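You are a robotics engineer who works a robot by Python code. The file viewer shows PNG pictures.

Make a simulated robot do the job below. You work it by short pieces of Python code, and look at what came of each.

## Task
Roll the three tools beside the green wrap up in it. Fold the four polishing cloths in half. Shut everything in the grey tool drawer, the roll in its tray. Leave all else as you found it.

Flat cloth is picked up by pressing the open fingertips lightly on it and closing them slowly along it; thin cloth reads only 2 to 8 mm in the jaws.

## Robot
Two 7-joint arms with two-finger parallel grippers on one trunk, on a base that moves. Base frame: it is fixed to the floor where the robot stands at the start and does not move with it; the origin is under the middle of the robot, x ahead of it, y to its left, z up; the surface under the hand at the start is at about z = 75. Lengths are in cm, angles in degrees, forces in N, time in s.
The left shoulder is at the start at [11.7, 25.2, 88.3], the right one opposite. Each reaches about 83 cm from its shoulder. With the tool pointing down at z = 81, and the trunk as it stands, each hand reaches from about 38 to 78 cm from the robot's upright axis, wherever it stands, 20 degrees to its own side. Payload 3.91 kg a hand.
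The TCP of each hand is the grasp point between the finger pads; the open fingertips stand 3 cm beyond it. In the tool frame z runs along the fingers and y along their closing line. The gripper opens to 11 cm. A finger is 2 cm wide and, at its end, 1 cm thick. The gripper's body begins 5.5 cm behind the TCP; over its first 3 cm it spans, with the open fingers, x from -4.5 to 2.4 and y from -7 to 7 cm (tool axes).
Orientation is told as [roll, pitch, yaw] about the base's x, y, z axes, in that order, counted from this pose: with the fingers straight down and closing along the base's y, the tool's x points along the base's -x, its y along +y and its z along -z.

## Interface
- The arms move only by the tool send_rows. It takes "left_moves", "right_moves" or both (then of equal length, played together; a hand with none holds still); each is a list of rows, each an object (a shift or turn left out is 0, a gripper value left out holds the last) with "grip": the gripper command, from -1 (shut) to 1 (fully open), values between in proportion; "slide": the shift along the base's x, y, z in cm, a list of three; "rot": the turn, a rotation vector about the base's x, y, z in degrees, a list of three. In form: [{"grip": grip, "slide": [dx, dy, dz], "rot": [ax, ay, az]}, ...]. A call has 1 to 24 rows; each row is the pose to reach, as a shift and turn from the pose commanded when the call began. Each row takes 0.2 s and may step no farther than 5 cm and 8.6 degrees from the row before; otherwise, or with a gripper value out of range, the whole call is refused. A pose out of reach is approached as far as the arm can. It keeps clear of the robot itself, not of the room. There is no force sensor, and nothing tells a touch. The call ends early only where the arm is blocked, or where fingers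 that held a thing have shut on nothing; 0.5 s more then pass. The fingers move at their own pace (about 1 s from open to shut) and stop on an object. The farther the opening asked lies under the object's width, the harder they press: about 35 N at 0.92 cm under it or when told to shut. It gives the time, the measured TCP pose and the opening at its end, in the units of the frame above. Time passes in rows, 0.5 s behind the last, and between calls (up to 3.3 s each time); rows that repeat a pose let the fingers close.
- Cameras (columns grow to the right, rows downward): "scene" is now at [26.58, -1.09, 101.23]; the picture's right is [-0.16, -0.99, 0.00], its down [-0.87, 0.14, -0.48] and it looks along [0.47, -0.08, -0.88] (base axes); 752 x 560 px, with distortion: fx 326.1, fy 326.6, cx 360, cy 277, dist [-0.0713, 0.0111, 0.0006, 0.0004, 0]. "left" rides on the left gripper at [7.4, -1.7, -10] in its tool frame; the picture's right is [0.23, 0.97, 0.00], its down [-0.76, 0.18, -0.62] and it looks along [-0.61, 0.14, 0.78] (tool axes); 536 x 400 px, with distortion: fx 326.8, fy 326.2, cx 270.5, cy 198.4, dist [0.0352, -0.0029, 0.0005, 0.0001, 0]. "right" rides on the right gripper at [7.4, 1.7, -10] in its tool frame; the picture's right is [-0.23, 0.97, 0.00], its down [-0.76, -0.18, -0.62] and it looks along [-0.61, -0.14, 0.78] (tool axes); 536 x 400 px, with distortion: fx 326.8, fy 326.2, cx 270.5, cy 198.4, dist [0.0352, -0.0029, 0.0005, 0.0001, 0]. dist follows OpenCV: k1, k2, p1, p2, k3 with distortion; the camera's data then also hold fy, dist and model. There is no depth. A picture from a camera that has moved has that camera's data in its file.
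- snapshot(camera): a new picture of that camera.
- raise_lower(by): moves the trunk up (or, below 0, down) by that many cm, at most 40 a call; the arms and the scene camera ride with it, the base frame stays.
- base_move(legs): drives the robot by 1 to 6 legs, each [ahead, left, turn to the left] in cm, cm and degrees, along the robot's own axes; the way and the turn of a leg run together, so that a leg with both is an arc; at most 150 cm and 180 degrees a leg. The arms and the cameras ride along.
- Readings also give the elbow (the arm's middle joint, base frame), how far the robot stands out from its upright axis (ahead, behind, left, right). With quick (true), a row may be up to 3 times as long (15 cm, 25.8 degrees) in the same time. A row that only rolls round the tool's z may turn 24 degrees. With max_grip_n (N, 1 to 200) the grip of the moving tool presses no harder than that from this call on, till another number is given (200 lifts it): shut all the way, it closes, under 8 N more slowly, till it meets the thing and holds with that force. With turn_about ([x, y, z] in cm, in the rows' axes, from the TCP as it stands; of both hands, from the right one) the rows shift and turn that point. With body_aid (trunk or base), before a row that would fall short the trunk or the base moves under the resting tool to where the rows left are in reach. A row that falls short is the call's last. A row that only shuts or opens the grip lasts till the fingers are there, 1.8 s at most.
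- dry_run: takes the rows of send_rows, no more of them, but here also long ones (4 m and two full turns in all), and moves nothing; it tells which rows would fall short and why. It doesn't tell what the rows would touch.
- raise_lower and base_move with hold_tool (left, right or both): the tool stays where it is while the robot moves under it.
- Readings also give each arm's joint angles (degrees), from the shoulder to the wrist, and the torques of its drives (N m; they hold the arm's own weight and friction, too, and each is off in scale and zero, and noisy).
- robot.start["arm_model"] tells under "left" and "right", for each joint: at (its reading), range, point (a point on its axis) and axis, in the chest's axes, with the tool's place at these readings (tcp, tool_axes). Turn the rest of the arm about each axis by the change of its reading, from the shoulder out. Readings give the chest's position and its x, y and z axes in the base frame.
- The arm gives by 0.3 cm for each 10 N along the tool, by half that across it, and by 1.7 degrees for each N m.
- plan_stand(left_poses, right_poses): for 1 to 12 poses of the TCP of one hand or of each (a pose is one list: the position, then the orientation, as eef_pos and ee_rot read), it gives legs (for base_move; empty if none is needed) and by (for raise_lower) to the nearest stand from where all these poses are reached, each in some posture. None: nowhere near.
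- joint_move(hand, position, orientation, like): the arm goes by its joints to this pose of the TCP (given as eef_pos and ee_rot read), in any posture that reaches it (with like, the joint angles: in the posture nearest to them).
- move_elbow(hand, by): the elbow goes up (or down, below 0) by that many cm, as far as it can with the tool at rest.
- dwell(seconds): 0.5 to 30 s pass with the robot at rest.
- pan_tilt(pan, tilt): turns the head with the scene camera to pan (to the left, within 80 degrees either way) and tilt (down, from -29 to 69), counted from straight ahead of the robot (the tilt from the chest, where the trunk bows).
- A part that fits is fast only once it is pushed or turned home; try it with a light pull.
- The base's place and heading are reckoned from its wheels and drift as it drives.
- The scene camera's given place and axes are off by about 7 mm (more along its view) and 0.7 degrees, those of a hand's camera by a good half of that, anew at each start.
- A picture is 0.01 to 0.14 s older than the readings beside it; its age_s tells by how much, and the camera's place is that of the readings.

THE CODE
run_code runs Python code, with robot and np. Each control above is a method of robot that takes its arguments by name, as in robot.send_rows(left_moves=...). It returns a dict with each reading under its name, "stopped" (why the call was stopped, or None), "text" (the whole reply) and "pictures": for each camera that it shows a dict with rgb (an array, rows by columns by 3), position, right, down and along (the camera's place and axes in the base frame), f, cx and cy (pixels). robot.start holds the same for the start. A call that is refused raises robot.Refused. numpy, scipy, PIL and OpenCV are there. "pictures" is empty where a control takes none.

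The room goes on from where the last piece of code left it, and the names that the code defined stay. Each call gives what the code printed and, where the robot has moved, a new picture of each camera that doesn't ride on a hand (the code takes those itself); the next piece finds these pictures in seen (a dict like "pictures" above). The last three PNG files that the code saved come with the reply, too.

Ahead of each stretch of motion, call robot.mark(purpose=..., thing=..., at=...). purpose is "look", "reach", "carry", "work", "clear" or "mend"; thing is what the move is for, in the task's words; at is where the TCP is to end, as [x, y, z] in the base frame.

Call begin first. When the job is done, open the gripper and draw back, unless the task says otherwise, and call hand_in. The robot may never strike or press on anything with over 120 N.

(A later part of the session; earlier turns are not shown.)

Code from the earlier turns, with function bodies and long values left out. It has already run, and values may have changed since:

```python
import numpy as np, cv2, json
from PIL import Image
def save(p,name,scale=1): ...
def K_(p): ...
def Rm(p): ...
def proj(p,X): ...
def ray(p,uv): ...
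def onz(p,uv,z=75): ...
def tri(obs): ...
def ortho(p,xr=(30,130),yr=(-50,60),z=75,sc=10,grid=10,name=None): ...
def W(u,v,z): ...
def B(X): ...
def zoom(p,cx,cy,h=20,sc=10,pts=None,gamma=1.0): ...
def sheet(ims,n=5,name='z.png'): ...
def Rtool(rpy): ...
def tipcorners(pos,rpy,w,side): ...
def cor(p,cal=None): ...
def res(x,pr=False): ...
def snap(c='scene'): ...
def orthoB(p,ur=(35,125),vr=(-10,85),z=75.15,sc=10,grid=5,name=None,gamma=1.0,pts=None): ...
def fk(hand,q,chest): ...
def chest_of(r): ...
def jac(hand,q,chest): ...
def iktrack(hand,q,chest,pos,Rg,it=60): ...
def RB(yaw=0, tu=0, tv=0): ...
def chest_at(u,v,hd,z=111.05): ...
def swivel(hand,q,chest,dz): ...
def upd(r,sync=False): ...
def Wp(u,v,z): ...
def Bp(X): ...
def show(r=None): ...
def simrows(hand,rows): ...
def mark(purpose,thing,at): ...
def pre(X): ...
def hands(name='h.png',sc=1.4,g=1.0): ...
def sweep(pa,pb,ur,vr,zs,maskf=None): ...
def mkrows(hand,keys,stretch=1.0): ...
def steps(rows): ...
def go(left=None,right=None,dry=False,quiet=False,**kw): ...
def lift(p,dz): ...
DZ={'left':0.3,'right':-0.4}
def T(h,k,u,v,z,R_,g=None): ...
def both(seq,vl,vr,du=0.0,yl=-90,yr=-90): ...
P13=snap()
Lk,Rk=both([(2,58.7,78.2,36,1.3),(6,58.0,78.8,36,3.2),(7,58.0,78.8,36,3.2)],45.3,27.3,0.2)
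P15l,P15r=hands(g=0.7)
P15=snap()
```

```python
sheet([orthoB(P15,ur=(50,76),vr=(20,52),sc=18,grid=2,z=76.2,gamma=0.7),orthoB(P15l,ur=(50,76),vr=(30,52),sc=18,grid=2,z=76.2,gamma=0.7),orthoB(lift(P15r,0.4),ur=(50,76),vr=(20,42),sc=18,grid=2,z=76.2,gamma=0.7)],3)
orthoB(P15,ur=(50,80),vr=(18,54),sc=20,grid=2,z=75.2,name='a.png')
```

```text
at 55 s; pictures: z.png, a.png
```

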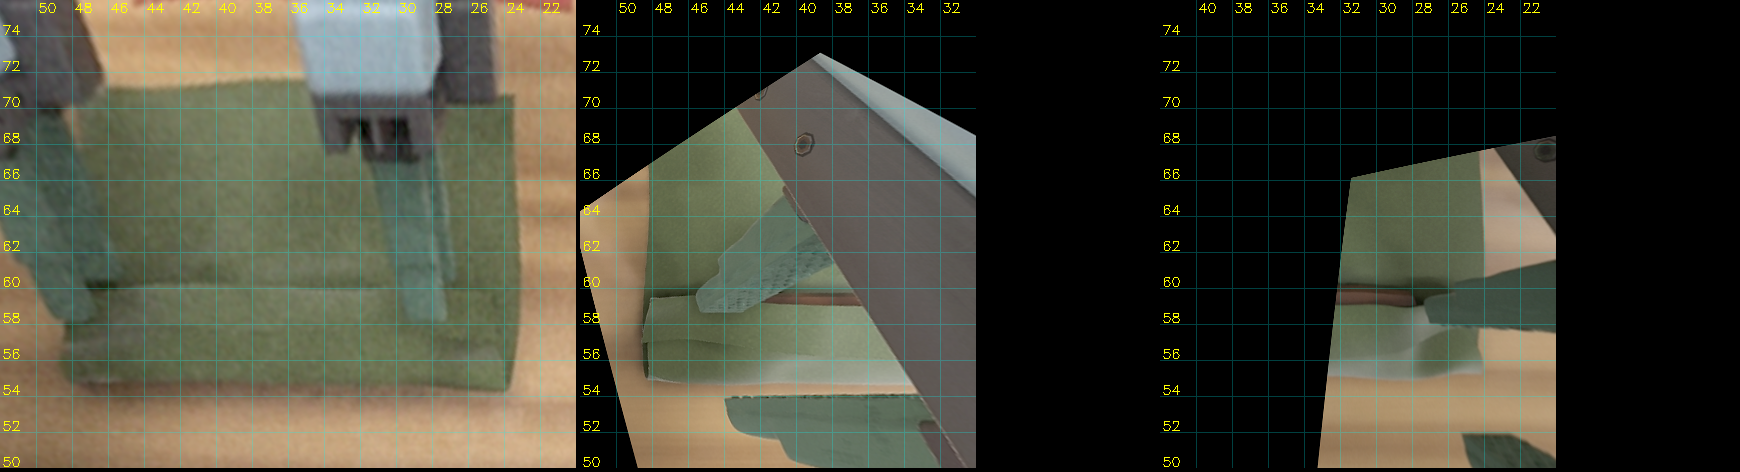

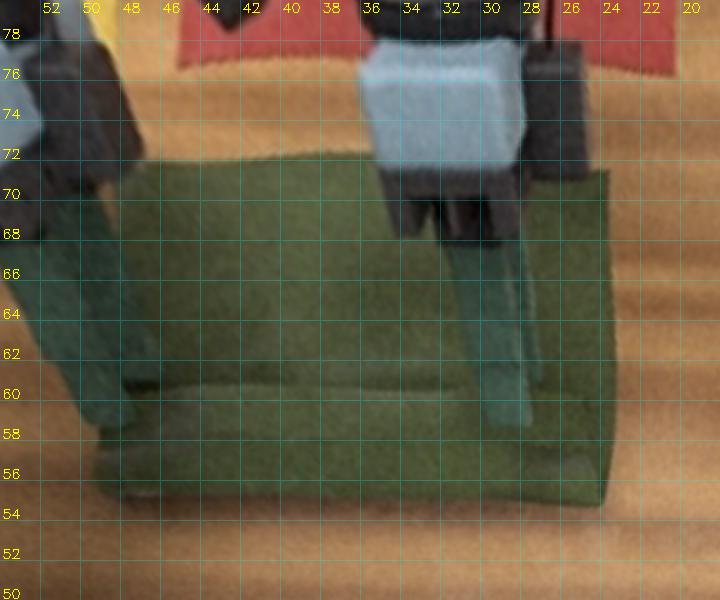

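```python
def enh(im):
    l=cv2.cvtColor(im,cv2.COLOR_RGB2LAB); l[...,0]=cv2.createCLAHE(3.0,(3,3)).apply(l[...,0]); return cv2.cvtColor(l,cv2.COLOR_LAB2RGB)
sheet([enh(orthoB(P15l,ur=(52,64),vr=(38,52),sc=40,grid=1,z=75.6)),enh(orthoB(lift(P15r,0.5),ur=(52,64),vr=(21,35),sc=40,grid=1,z=75.6)),enh(orthoB(P15,ur=(52,64),vr=(38,52),sc=40,grid=1,z=75.6)),enh(orthoB(P15,ur=(52,64),vr=(21,35),sc=40,grid=1,z=75.6))],2)
```

```text
at 55 s; pictures: z.png
```

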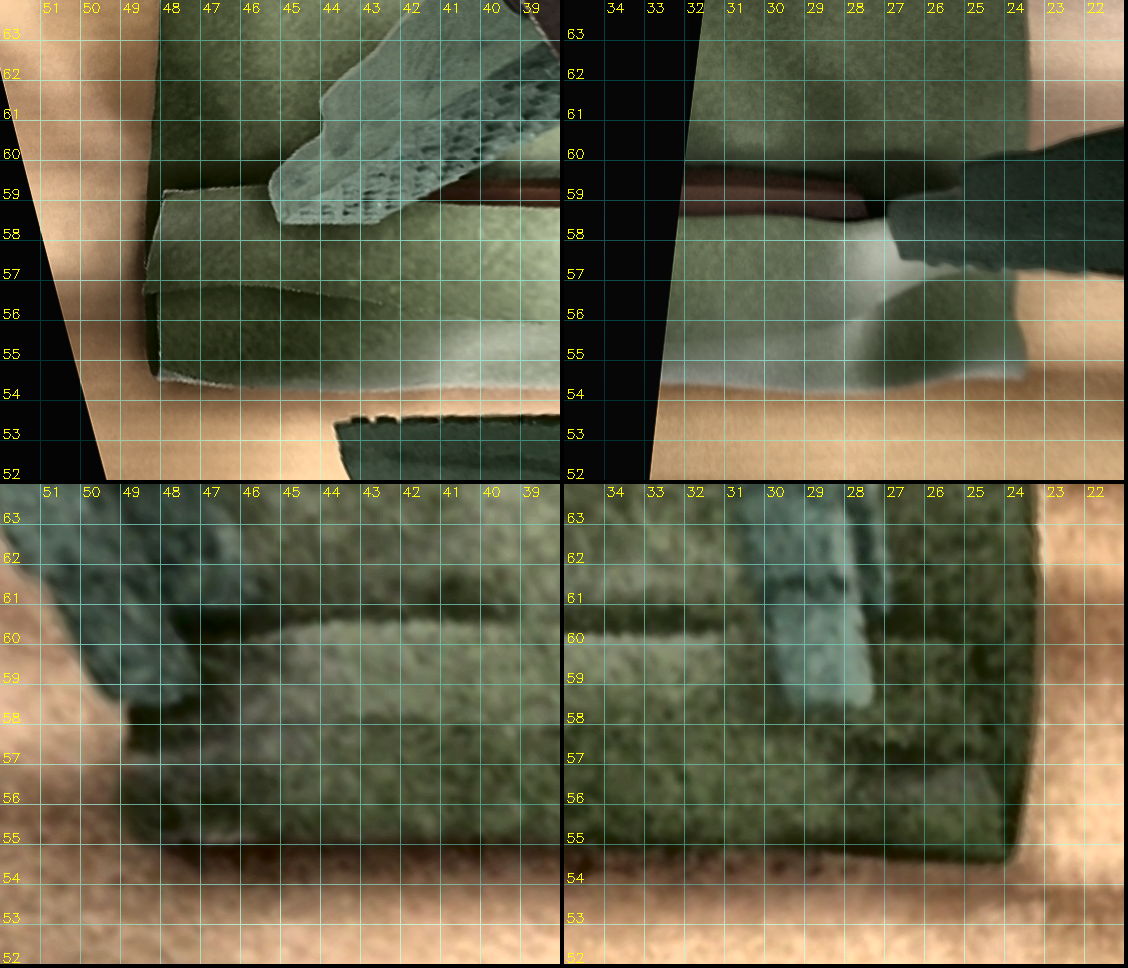

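```python
def TP(h,k,u,v,z,R_,loc,g=None):
    return (k,Wp(u,v,z+DZ[h])-R_@np.array(loc,float),R_,g)
mark("work","the flap of the green wrap",Wp(61,47,79))
Rt_=RB(-90,0,24); loc=(0,2.0+0.8,3.0)
Lk=[TP('left',4,58.0,46.9,77.6,Rt_,loc,4.0),TP('left',8,57.9,47.1,75.35,Rt_,loc)]
Rk=[TP('right',4,58.0,25.9,77.6,Rt_,loc,4.0),TP('right',8,57.9,25.7,75.35,Rt_,loc)]
go(Lk,Rk)
a,b=hands(g=0.7)
```

```text
l tcp [56.55 47.07 79.61] d [-0.02 -0.03  0.08] rot err 0.2 w 4.0 elb [ 37.3  58.5 106.8] q [ 115   27 -106   75  102  -92  -63] tq [19.66  1.63  7.62  1.36  0.06 -0.36  0.16]
r tcp [56.58 25.7  78.9 ] d [ 0.01 -0.    0.07] rot err 0.2 w 4.0 elb [ 60.8  -4.2 103.2] q [108  12 -98  80 -75  79  -6] tq [16.   -1.74 11.33  2.8   0.5  -0.02  0.25]
t 56.5 stopped None chest [22.21, 3.65, 111.3]
at 57 s; pictures: scene, h.png
```

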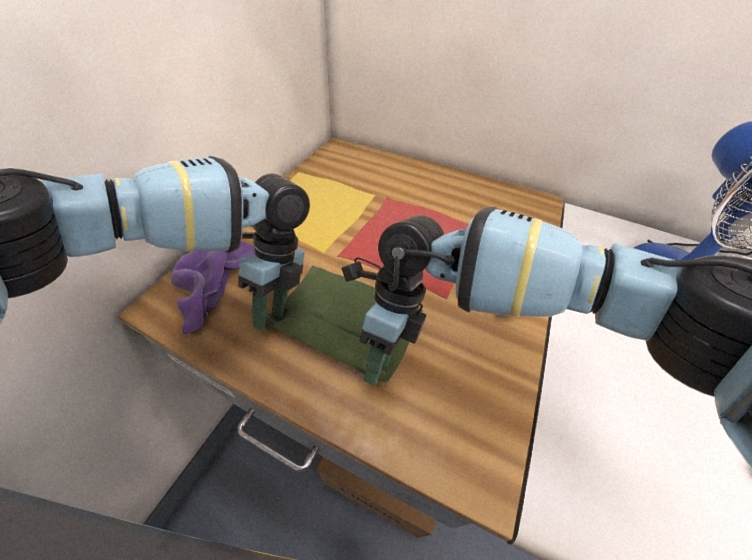

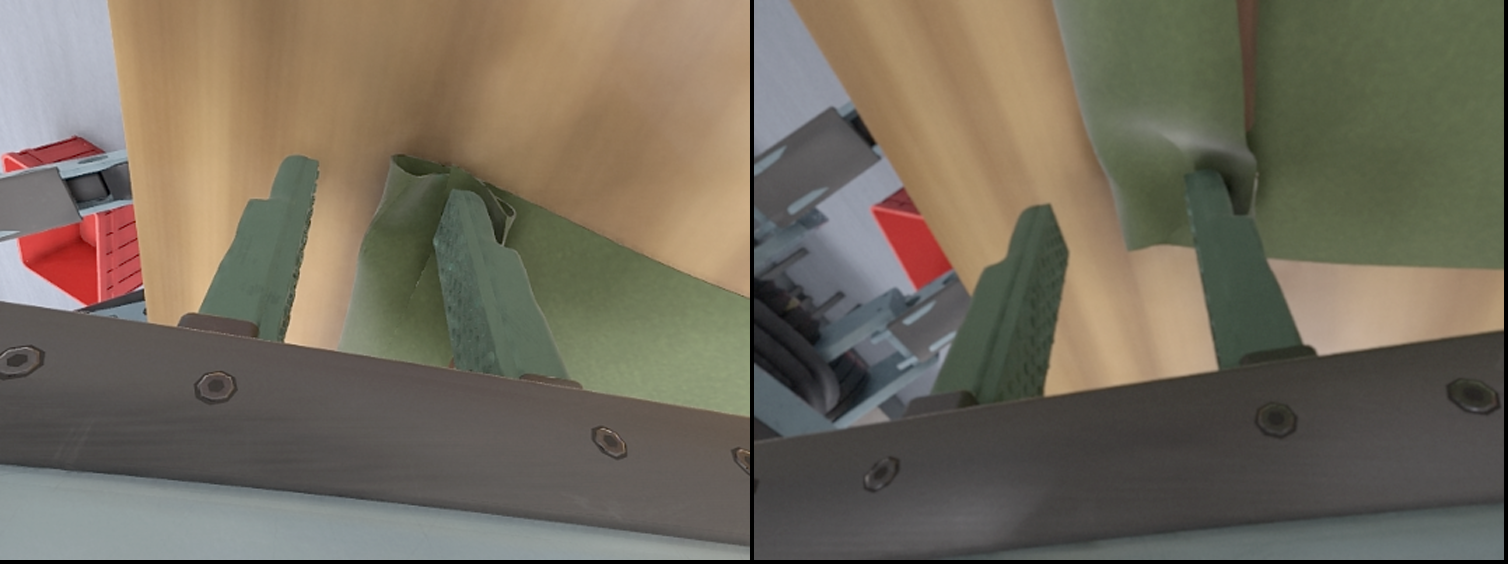

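```python
Lk=[TP('left',6,60.6,47.1,75.35,Rt_,loc)]; Rk=[TP('right',6,60.6,25.7,75.35,Rt_,loc)]
go(Lk,Rk)
a,b=hands(g=0.7); p=snap(); save(zoom(p,330,330,h=100,sc=5,gamma=0.7),'s.png')
```

```text
l tcp [59.23 47.1  79.59] d [-0.04 -0.    0.06] rot err 0.1 w 3.98 elb [ 39.1  56.3 106.7] q [ 114   22 -107   65  103  -93  -67] tq [20.56  1.02  6.96  0.95  0.08 -0.3   0.17]
r tcp [59.25 25.65 78.88] d [-0.01 -0.05  0.05] rot err 0.1 w 4.0 elb [ 60.7  -3.8 103.2] q [108  11 -97  74 -74  81 -11] tq [17.24 -1.65 10.97  2.05  0.58  0.06  0.23]
t 58.1 stopped None chest [22.23, 3.67, 111.29]
at 58 s; pictures: scene, h.png, s.png
```

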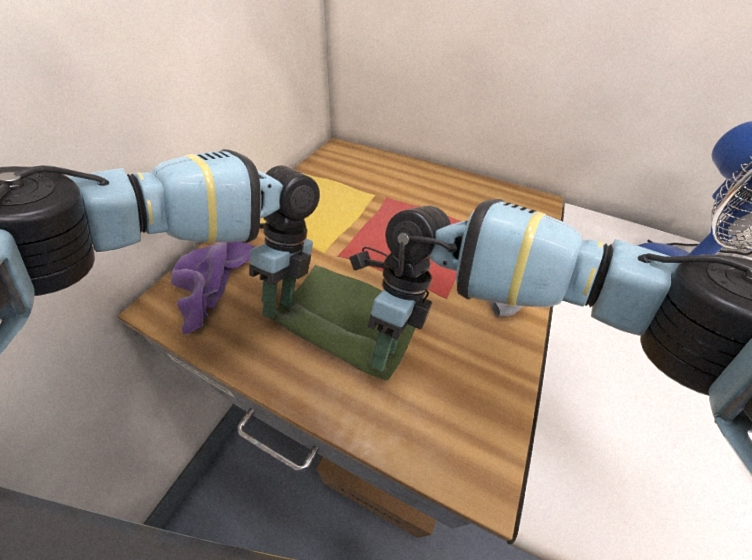

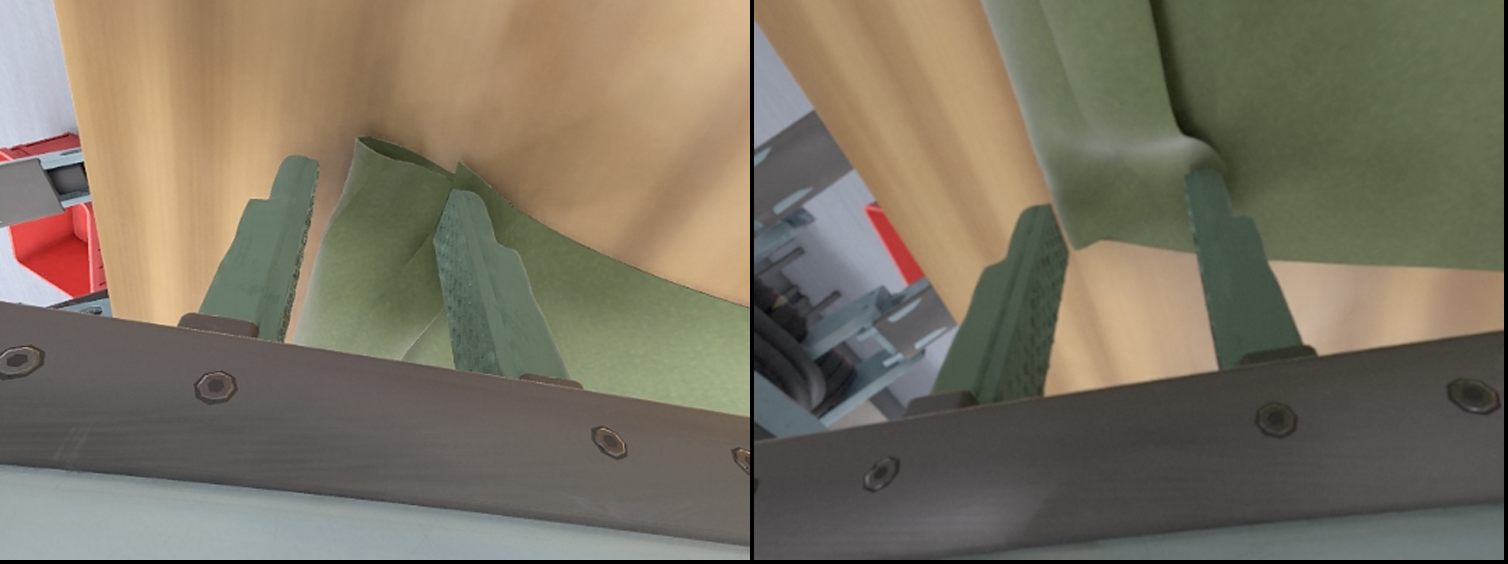

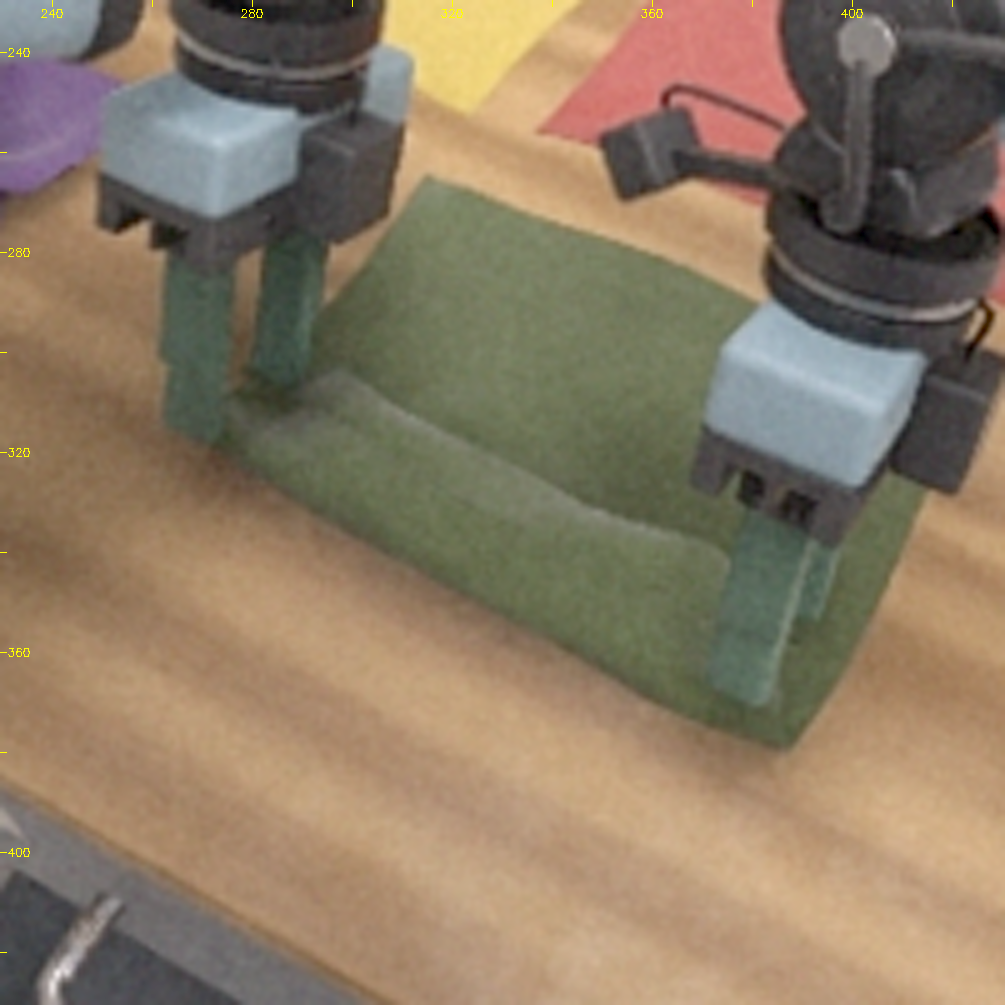

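```python
sheet([enh(orthoB(a,ur=(53,65),vr=(36,52),sc=40,grid=1,z=76)),enh(orthoB(lift(b,0.5),ur=(53,65),vr=(21,37),sc=40,grid=1,z=76.8))],2)
Image.fromarray(enh(orthoB(p,ur=(52,76),vr=(20,52),sc=30,grid=2,z=76.5))).save('a.png')
```

```text
at 58 s; pictures: z.png, a.png
```

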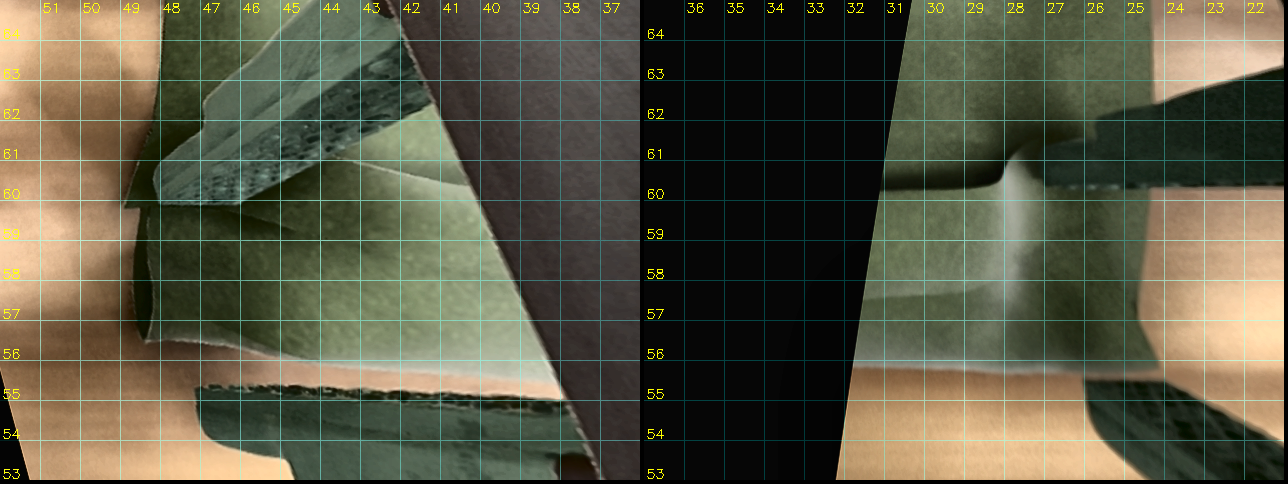

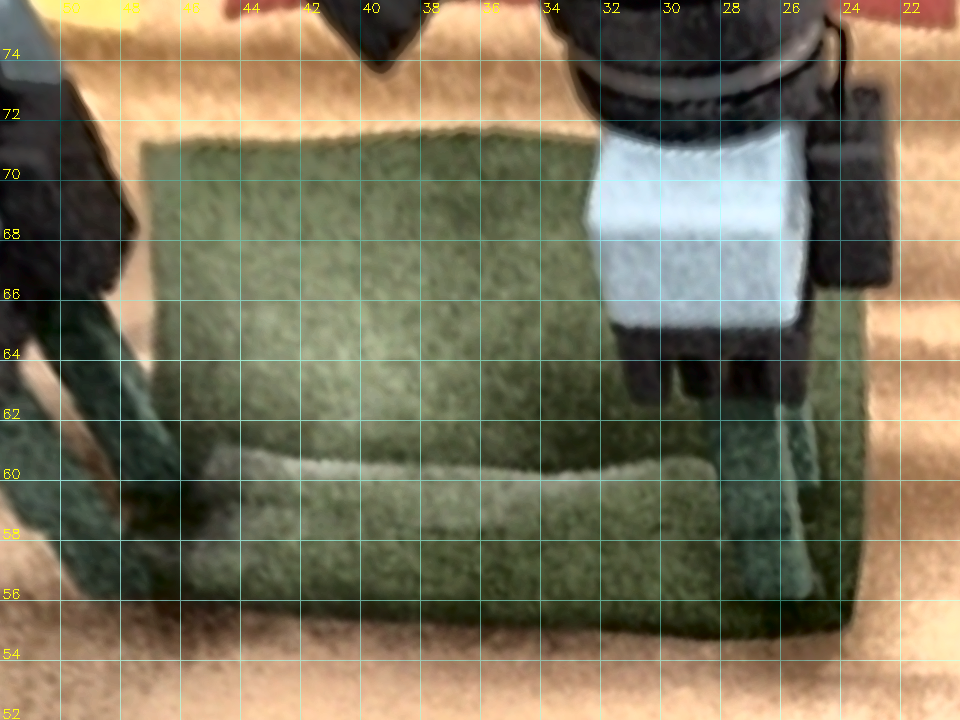

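```python
Lk=[TP('left',4,62.0,47.1,75.35,Rt_,loc),TP('left',6,62.3,47.1,77.5,Rt_,loc)]; Rk=[TP('right',4,62.0,25.7,75.35,Rt_,loc),TP('right',6,62.3,25.7,77.5,Rt_,loc)]
go(Lk,Rk,quiet=True)
mark("reach","the far edge of the green wrap",Wp(69.5,45,79))
Lk=[T('left',7,69.2,45.2,78.0,RB(-90),3.2)]; Rk=[T('right',7,69.0,27.2,78.0,RB(-90),3.2)]
go(Lk,Rk)
a,b=hands(g=0.7); p=snap(); save(zoom(p,330,320,h=100,sc=5,gamma=0.7),'s.png')
sheet([enh(orthoB(a,ur=(53,76),vr=(32,52),sc=24,grid=2,z=75.2)),enh(orthoB(lift(b,0.5),ur=(53,76),vr=(18,38),sc=24,grid=2,z=75.2)),enh(orthoB(p,ur=(53,76),vr=(20,52),sc=24,grid=2,z=76.3))],3)
```

```text
l tcp [69.19 45.24 81.41] d [-0.01  0.04  0.11] rot err 0.2 w 3.11 elb [ 40.6  54.4 107.5] q [ 116   19 -102   61   94  -76  -67] tq [22.02  0.89  7.39  1.32 -0.03 -0.1   0.2 ]
r tcp [69.   27.18 80.69] d [-0.   -0.02  0.09] rot err 0.2 w 3.11 elb [ 60.7  -1.7 106.8] q [ 115    8 -102   68  -90   76  -10] tq [18.01 -1.52 10.67  1.18  0.22 -0.03  0.19]
t 61.7 stopped None chest [22.22, 3.65, 111.31]
at 62 s; pictures: scene, h.png, s.png
```

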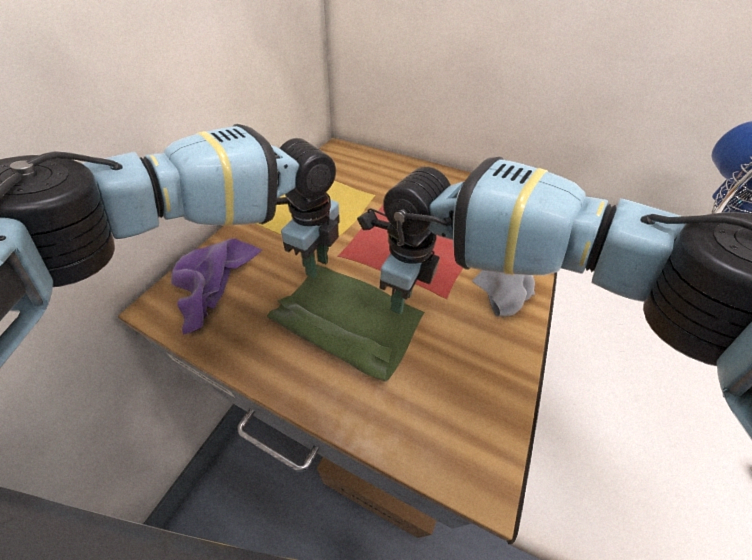

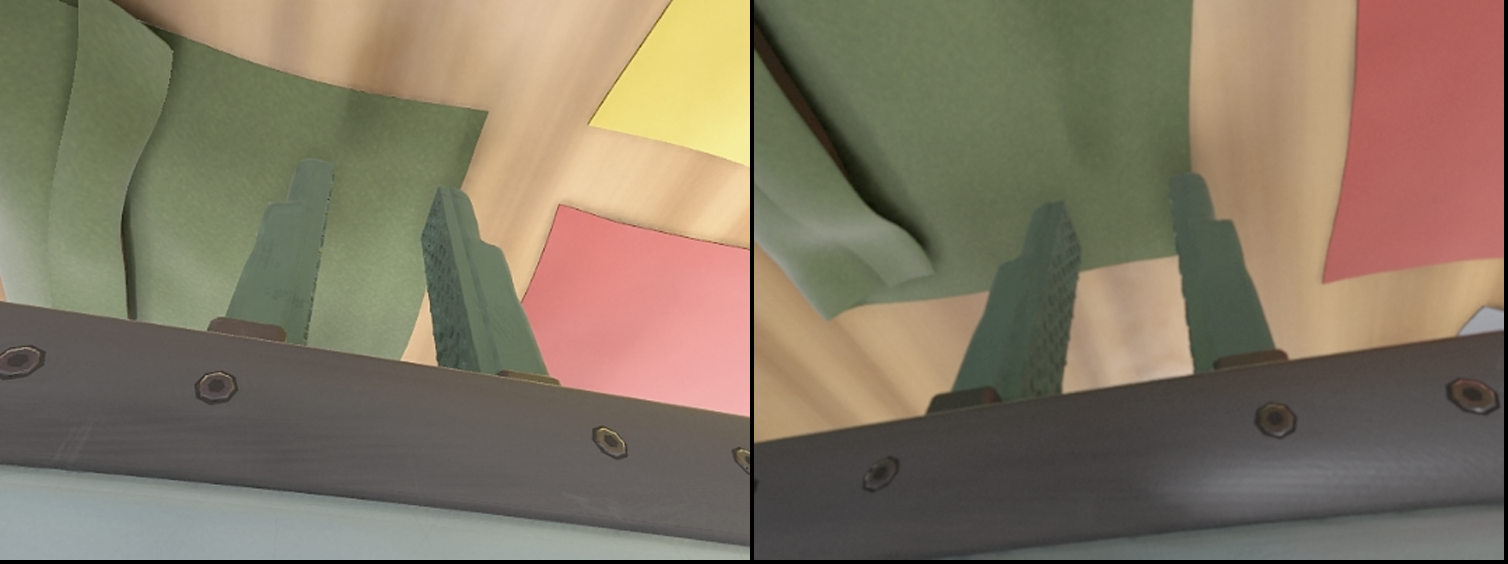

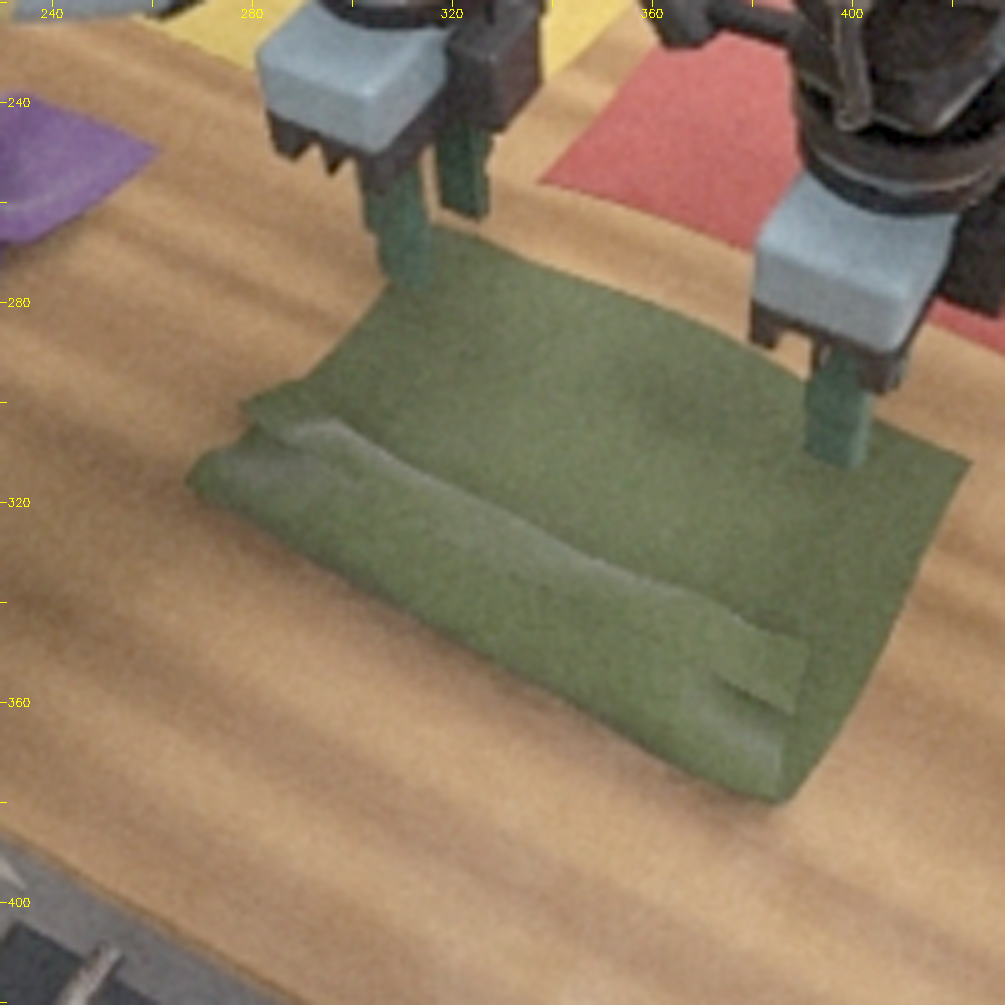

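```python
go([T('left',4,69.45,45.2,74.95,RB(-90))],[T('right',4,69.1,27.2,74.95,RB(-90))])
mark("work","the far edge of the green wrap",Wp(54,45.2,79.5))
go([T('left',6,69.0,45.2,74.95,RB(-90),1.4),T('left',9,68.6,45.2,74.95,RB(-90),0),(11,None,None,None)],[T('right',6,68.65,27.2,74.95,RB(-90),1.4),T('right',9,68.25,27.2,74.95,RB(-90),0),(11,None,None,None)])
Lk,Rk=both([(4,67.0,78.8,0,None),(8,62.5,82.0,-3,None),(12,57.5,81.0,-8,None),(15,55.0,78.2,-12,None),(18,54.2,76.3,-12,None)],45.2,27.2,0.3)
go(Lk,Rk,dry=True)
a,b=hands(g=0.7)
```

```text
l tcp [69.44 45.24 78.43] d [-0.01  0.04  0.18] rot err 0.3 w 3.11 elb [ 40.8  53.5 105.7] q [ 112   17 -102   57   92  -74  -68] tq [19.81  0.08  6.99  1.26  0.   -0.13  0.11]
r tcp [69.03 27.18 77.61] d [-0.07 -0.02  0.06] rot err 0.2 w 3.11 elb [ 60.3  -1.3 105. ] q [ 112    6 -103   65  -91   74  -12] tq [17.69 -1.64 10.11  1.64  0.17 -0.1   0.25]
t 63.0 stopped None chest [22.2, 3.67, 111.32]
l tcp [68.6  45.21 78.41] d [-0.    0.01  0.16] rot err 0.4 w 0.0 elb [ 40.3  54.5 106.2] q [ 114   19 -104   61   93  -73  -66] tq [20.05  0.89  6.02  1.05 -0.06 -0.24  0.13]
r tcp [68.24 27.22 77.64] d [-0.01  0.02  0.09] rot err 0.3 w 0.0 elb [ 60.4  -1.5 105.1] q [ 112    7 -103   67  -92   74  -10] tq [17.63 -1.77 10.48  1.31  0.22  0.03  0.18]
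t 67.2 stopped None chest [22.21, 3.65, 111.3]
left sim: rows 18 step 1.6 cm 1.6 deg err 0.0 max elbow v 65.5 min z 107 limit margin 31 end q [ 118.   46. -110.  113.   70.  -64.  -36.]
right sim: rows 18 step 1.6 cm 1.6 deg err 0.0 max elbow v 0.2 min z 106 limit margin 27 end q [ 117.    4. -110.  101. -107.   77.   31.]
dry: every row is in reach
at 67 s; pictures: scene, h.png
```

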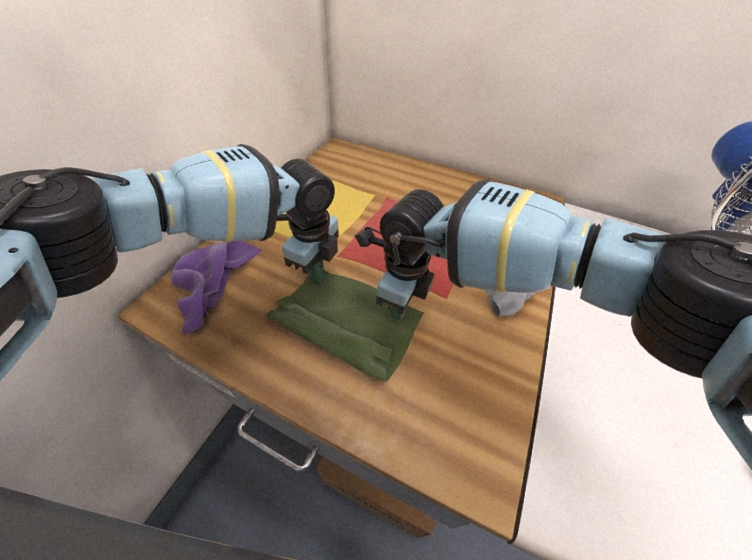

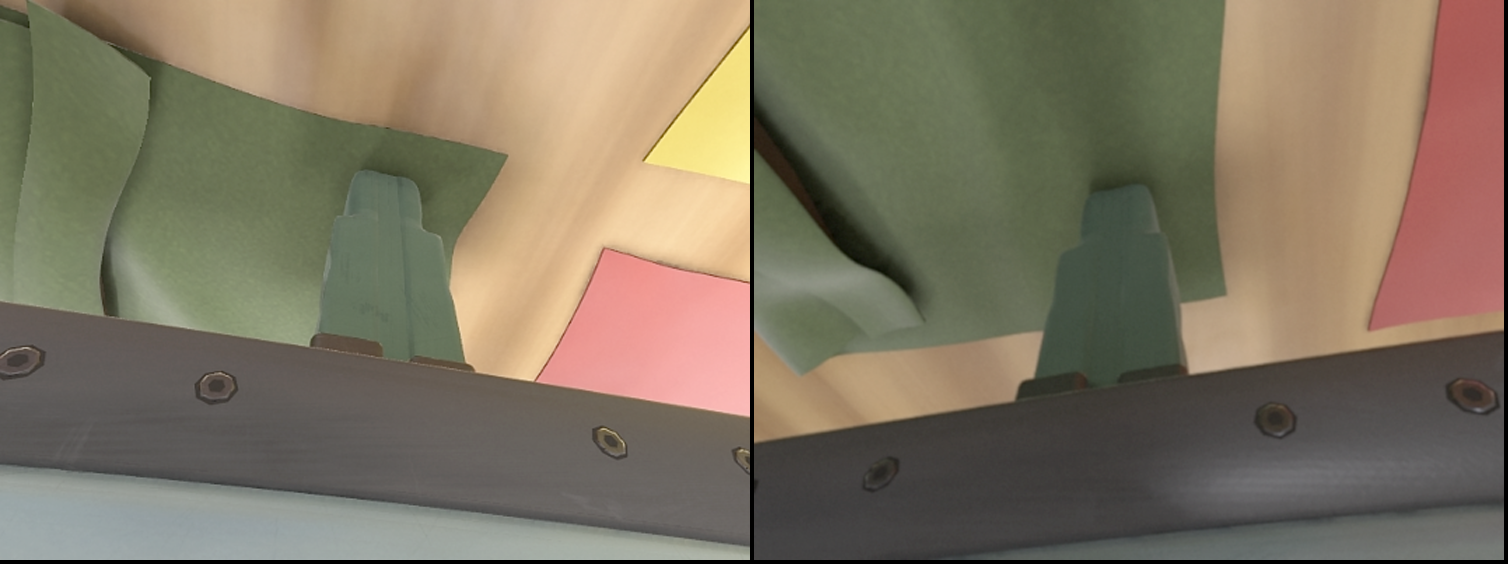

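```python
p=snap()
sheet([enh(orthoB(a,ur=(58,76),vr=(38,52),sc=30,grid=1,z=75.2)),enh(orthoB(lift(b,0.5),ur=(58,76),vr=(20,34),sc=30,grid=1,z=75.2)),enh(orthoB(p,ur=(53,76),vr=(20,52),sc=24,grid=2,z=75.2))],3)
```

```text
at 67 s; pictures: none, as the robot has not moved
```

```python
def sheet(ims,n=5,name='z.png'):
    rows=[ims[i:i+n] for i in range(0,len(ims),n)]
    Wd=max(sum(i.shape[1]+4 for i in r_) for r_ in rows); H=sum(max(i.shape[0] for i in r_)+4 for r_ in rows)
    o=np.zeros((H,Wd,3),np.uint8); y=0
    for r_ in rows:
        x_=0
        for i in r_: o[y:y+i.shape[0],x_:x_+i.shape[1]]=i; x_+=i.shape[1]+4
        y+=max(i.shape[0] for i in r_)+4
    f=min(1,1700/max(o.shape[:2]))
    if f<1: o=cv2.resize(o,None,fx=f,fy=f,interpolation=cv2.INTER_AREA)
    Image.fromarray(o).save(name)
sheet([enh(orthoB(a,ur=(58,76),vr=(38,52),sc=30,grid=1,z=75.2)),enh(orthoB(lift(b,0.5),ur=(58,76),vr=(20,34),sc=30,grid=1,z=75.2)),enh(orthoB(p,ur=(53,76),vr=(20,52),sc=24,grid=2,z=75.2))],3)
```

```text
at 67 s; pictures: z.png
```

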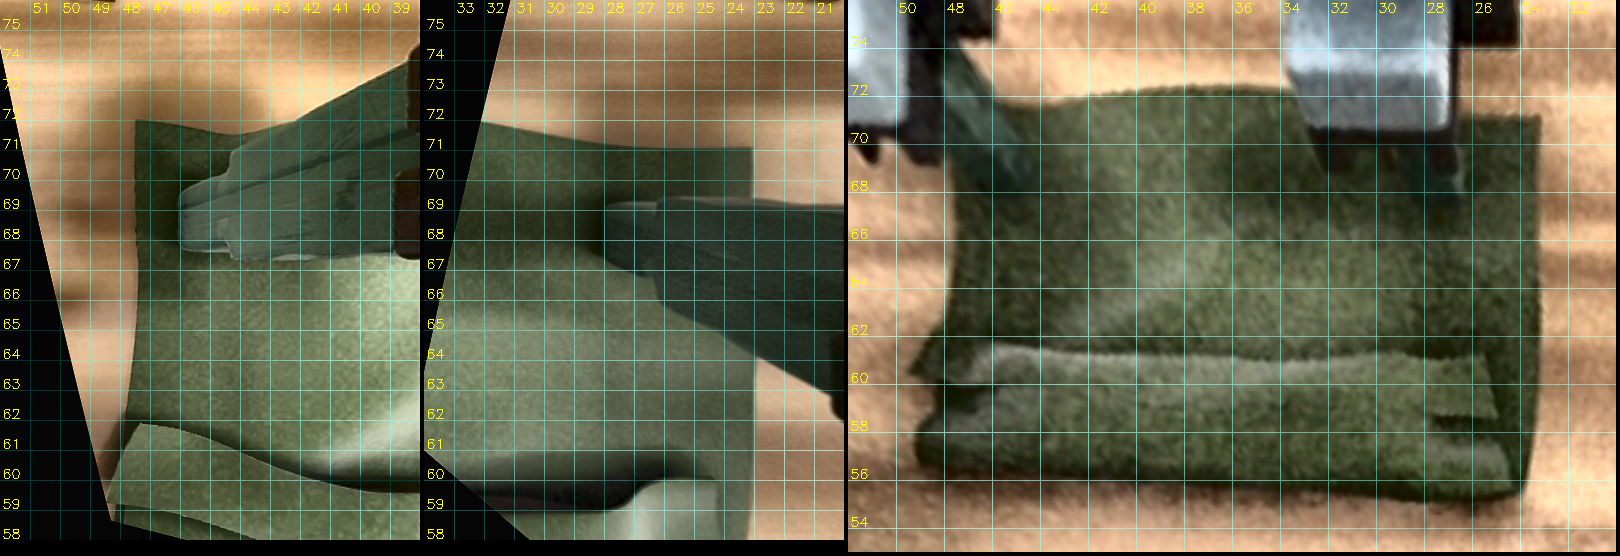

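```python
mark("mend","the far edge of the green wrap",Wp(68.7,45.2,78))
def P_(k,u,v,z,R_=None,g=None): return (k,Wp(u,v,z),R_,g)
go([P_(2,68.6,45.2,79.2),P_(5,68.7,45.2,79.2,None,4.3),P_(8,68.7,45.2,77.95)],[P_(2,68.2,27.2,78.5),P_(5,68.2,27.2,78.5,None,4.3),P_(8,68.2,27.2,77.15)])
mark("work","the far edge of the green wrap",Wp(54,45.2,79.5))
go([P_(8,67.9,45.2,78.05,None,1.4),P_(11,67.4,45.2,78.1,None,0),(13,None,None,None)],[P_(8,67.4,27.2,77.25,None,1.4),P_(11,66.9,27.2,77.3,None,0),(13,None,None,None)])
a,b=hands(g=0.7)
```

```text
l tcp [68.65 45.23 78.42] d [-0.05  0.03  0.47] rot err 0.3 w 4.31 elb [ 40.4  54.3 106. ] q [ 113   18 -104   60   92  -73  -67] tq [17.42 -0.17  5.69  0.87  0.11 -0.01  0.09]
r tcp [68.2  27.19 77.57] d [-0.   -0.01  0.42] rot err 0.5 w 4.31 elb [ 60.4  -1.5 105. ] q [ 112    7 -103   67  -92   74  -10] tq [14.47 -2.17  8.1   1.15  0.23 -0.2   0.21]
t 69.7 stopped None chest [22.09, 3.68, 111.29]
l tcp [67.43 45.18 78.46] d [ 0.03 -0.02  0.36] rot err 0.3 w 0.2 elb [ 39.7  55.4 106.6] q [ 114   21 -105   66   92  -72  -64] tq [18.15  0.57  5.92  1.13 -0.03  0.    0.07]
r tcp [66.95 27.23 77.64] d [0.05 0.03 0.34] rot err 0.2 w 0.2 elb [ 60.5  -1.7 105.2] q [ 112    7 -103   70  -93   74   -7] tq [15.   -1.67  7.87  1.7   0.47  0.13  0.17]
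t 78.5 stopped None chest [22.14, 3.68, 111.35]
at 79 s; pictures: scene, h.png
```

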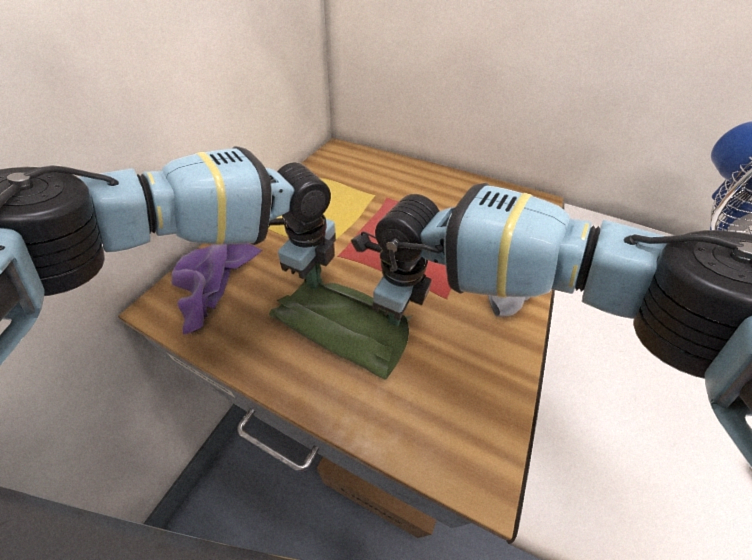

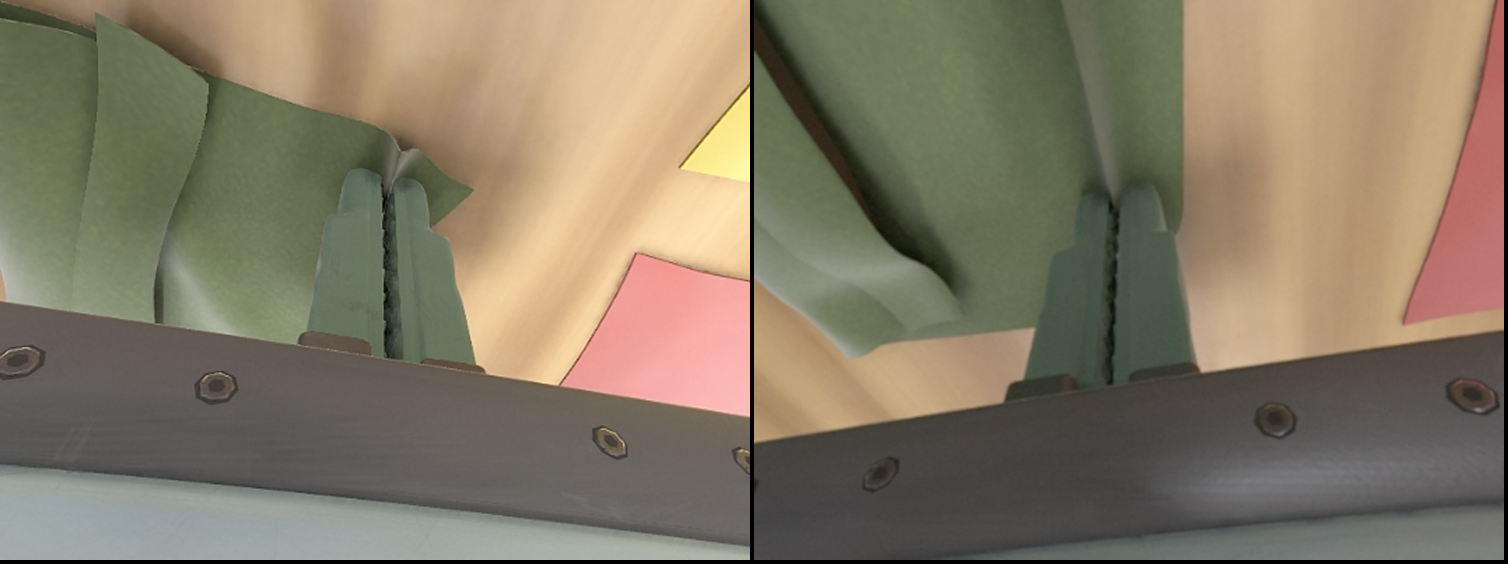

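```python
Lk,Rk=both([(4,66.0,78.4,0,None),(8,62.0,81.3,-3,None),(12,57.5,80.4,-8,None),(15,55.0,78.4,-12,None),(18,54.1,76.8,-12,None)],45.2,27.2,0.5)
go(Lk,Rk)
a,b=hands(g=0.7); p=snap(); save(zoom(p,320,340,h=100,sc=5,gamma=0.7),'s.png')
```

```text
l tcp [53.71 45.23 80.1 ] d [-0.02  0.03  0.07] rot err 0.1 w 0.2 elb [ 28.9  65.6 108.8] q [ 118   46 -110  114   70  -64  -36] tq [15.99  1.07  8.18  2.09 -0.13 -0.1   0.08]
r tcp [53.21 27.26 79.37] d [-0.02  0.06  0.04] rot err 0.0 w 0.2 elb [ 60.2   0.3 108.3] q [ 118    4 -110  101 -107   77   31] tq [14.22 -1.38 10.91  1.59  0.14  0.27  0.23]
t 82.6 stopped None chest [22.21, 3.69, 111.33]
at 83 s; pictures: scene, h.png, s.png
```

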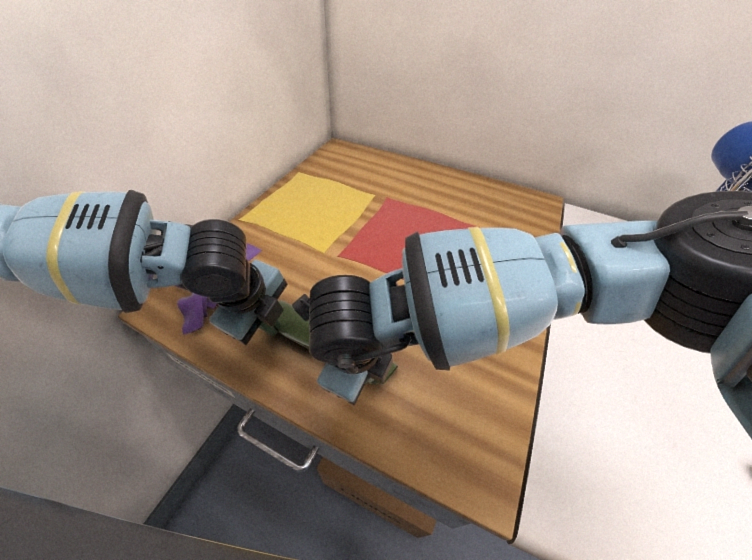

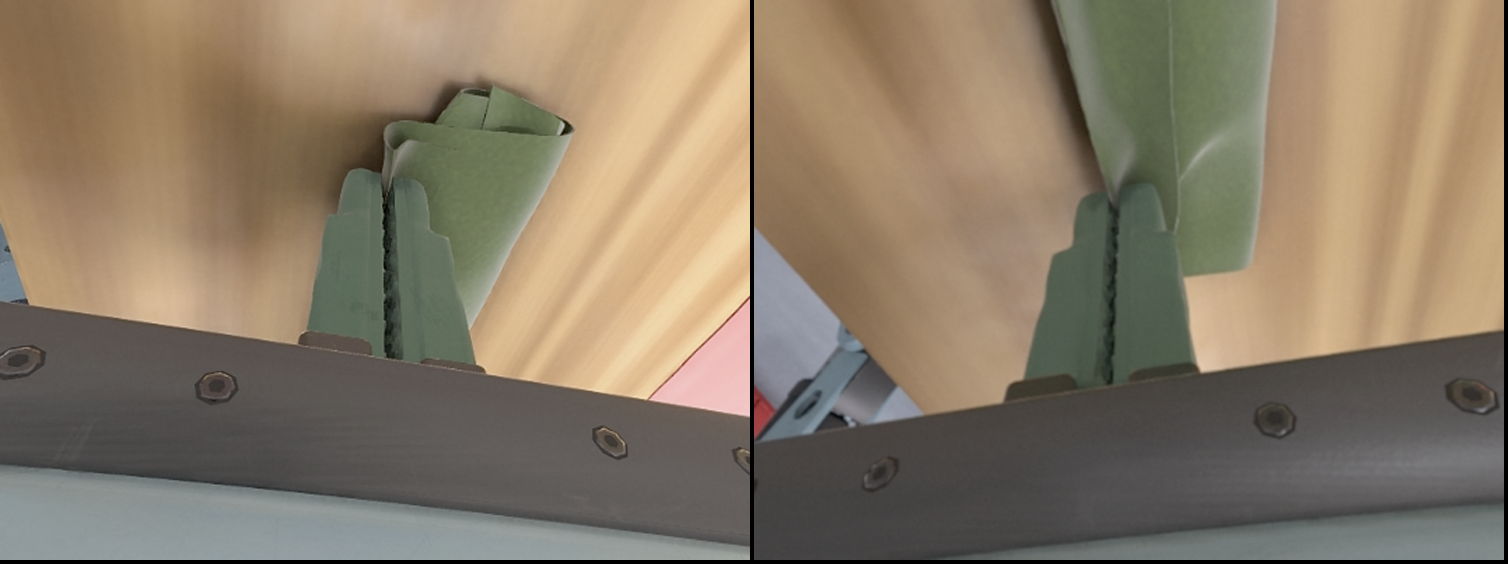

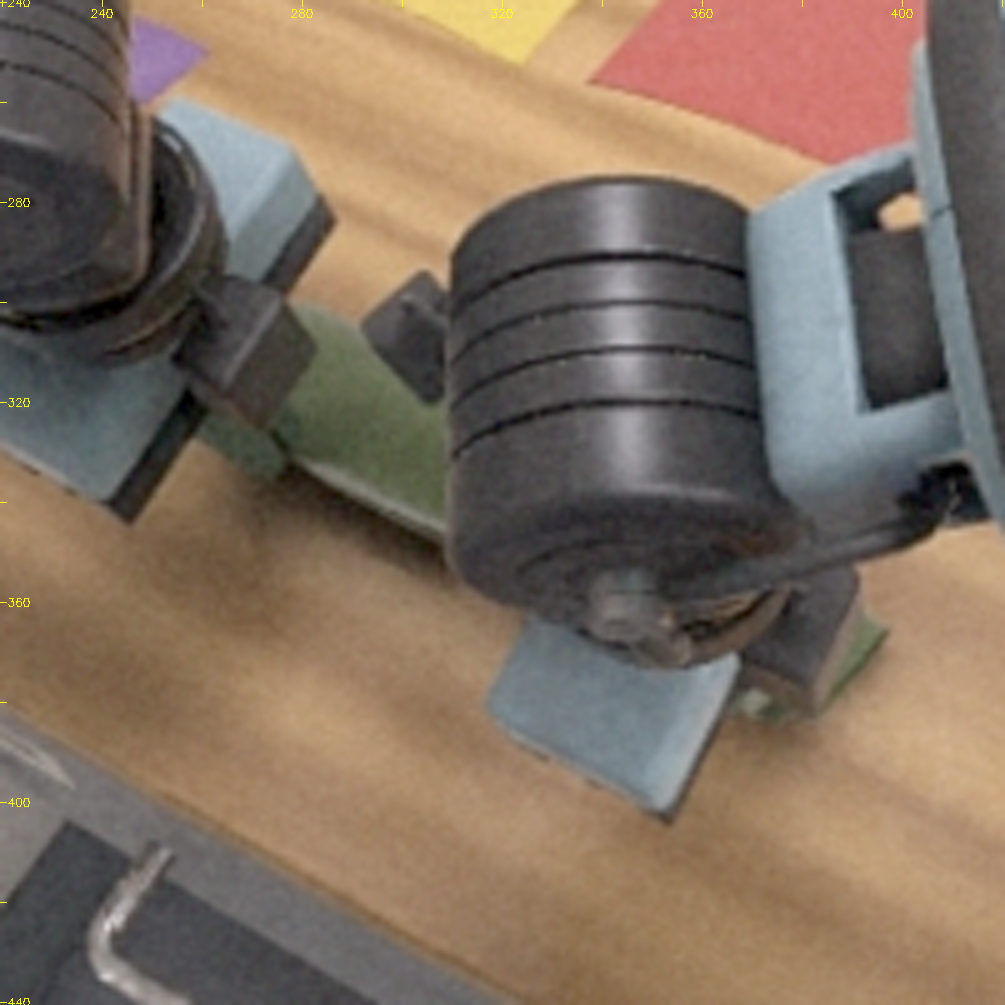

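```python
DZ={'left':0.27,'right':-0.47}
mark("work","the end of the green wrap",Wp(48,45.4,78.8))
R1=RB(-90,0,4); R2=RB(-90,0,13)
def seq(h,v,du):
    return [TP(h,5,55.1+du,v,75.45,R1,(0,0.9,3.0)),TP(h,7,55.1+du,v,75.3,RB(-90,0,8),(0,0.65+0.8,3.0),1.3),TP(h,11,55.0+du,v,75.2,R2,(0,2.0+0.8,3.0),4.0)]
go(seq('left',45.5,0.25),seq('right',26.9,-0.25))
a,b=hands('h0.png',g=0.7)
go([TP('left',9,50.6,45.5,75.15,R2,(0,2.8,3.0))],[TP('right',9,50.1,26.9,75.15,R2,(0,2.8,3.0))])
a,b=hands(g=0.7); p=snap(); save(zoom(p,320,340,h=100,sc=5,gamma=0.7),'s.png')
```

```text
l tcp [53.13 45.44 79.12] d [-0.07 -0.06  0.1 ] rot err 0.3 w 4.0 elb [ 33.8  62.1 108.5] q [ 118   36 -109   96   95  -80  -51] tq [17.7   0.97  7.74  1.85  0.16 -0.34  0.1 ]
r tcp [52.71 26.92 78.47] d [0.02 0.02 0.19] rot err 0.2 w 3.98 elb [ 60.7  -2.7 104.7] q [ 111    9 -103   91  -86   74   10] tq [13.59 -2.53 10.85  1.67  0.65  0.07  0.14]
t 85.3 stopped None chest [22.19, 3.68, 111.32]
l tcp [48.57 45.49 79.11] d [ 0.02 -0.01  0.14] rot err 0.4 w 4.0 elb [ 31.   64.2 108.9] q [ 119   42 -111  106   92  -78  -46] tq [15.14  0.66  6.85  2.02  0.3  -0.48  0.06]
r tcp [48.13 26.91 78.49] d [0.09 0.01 0.26] rot err 0.2 w 3.98 elb [ 60.4  -2.  104.5] q [ 110    8 -103   98  -88   73   18] tq [12.73 -2.49  9.88  2.33  0.68 -0.03  0.19]
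t 87.5 stopped None chest [22.17, 3.69, 111.42]
at 88 s; pictures: scene, h0.png, h.png, s.png
```

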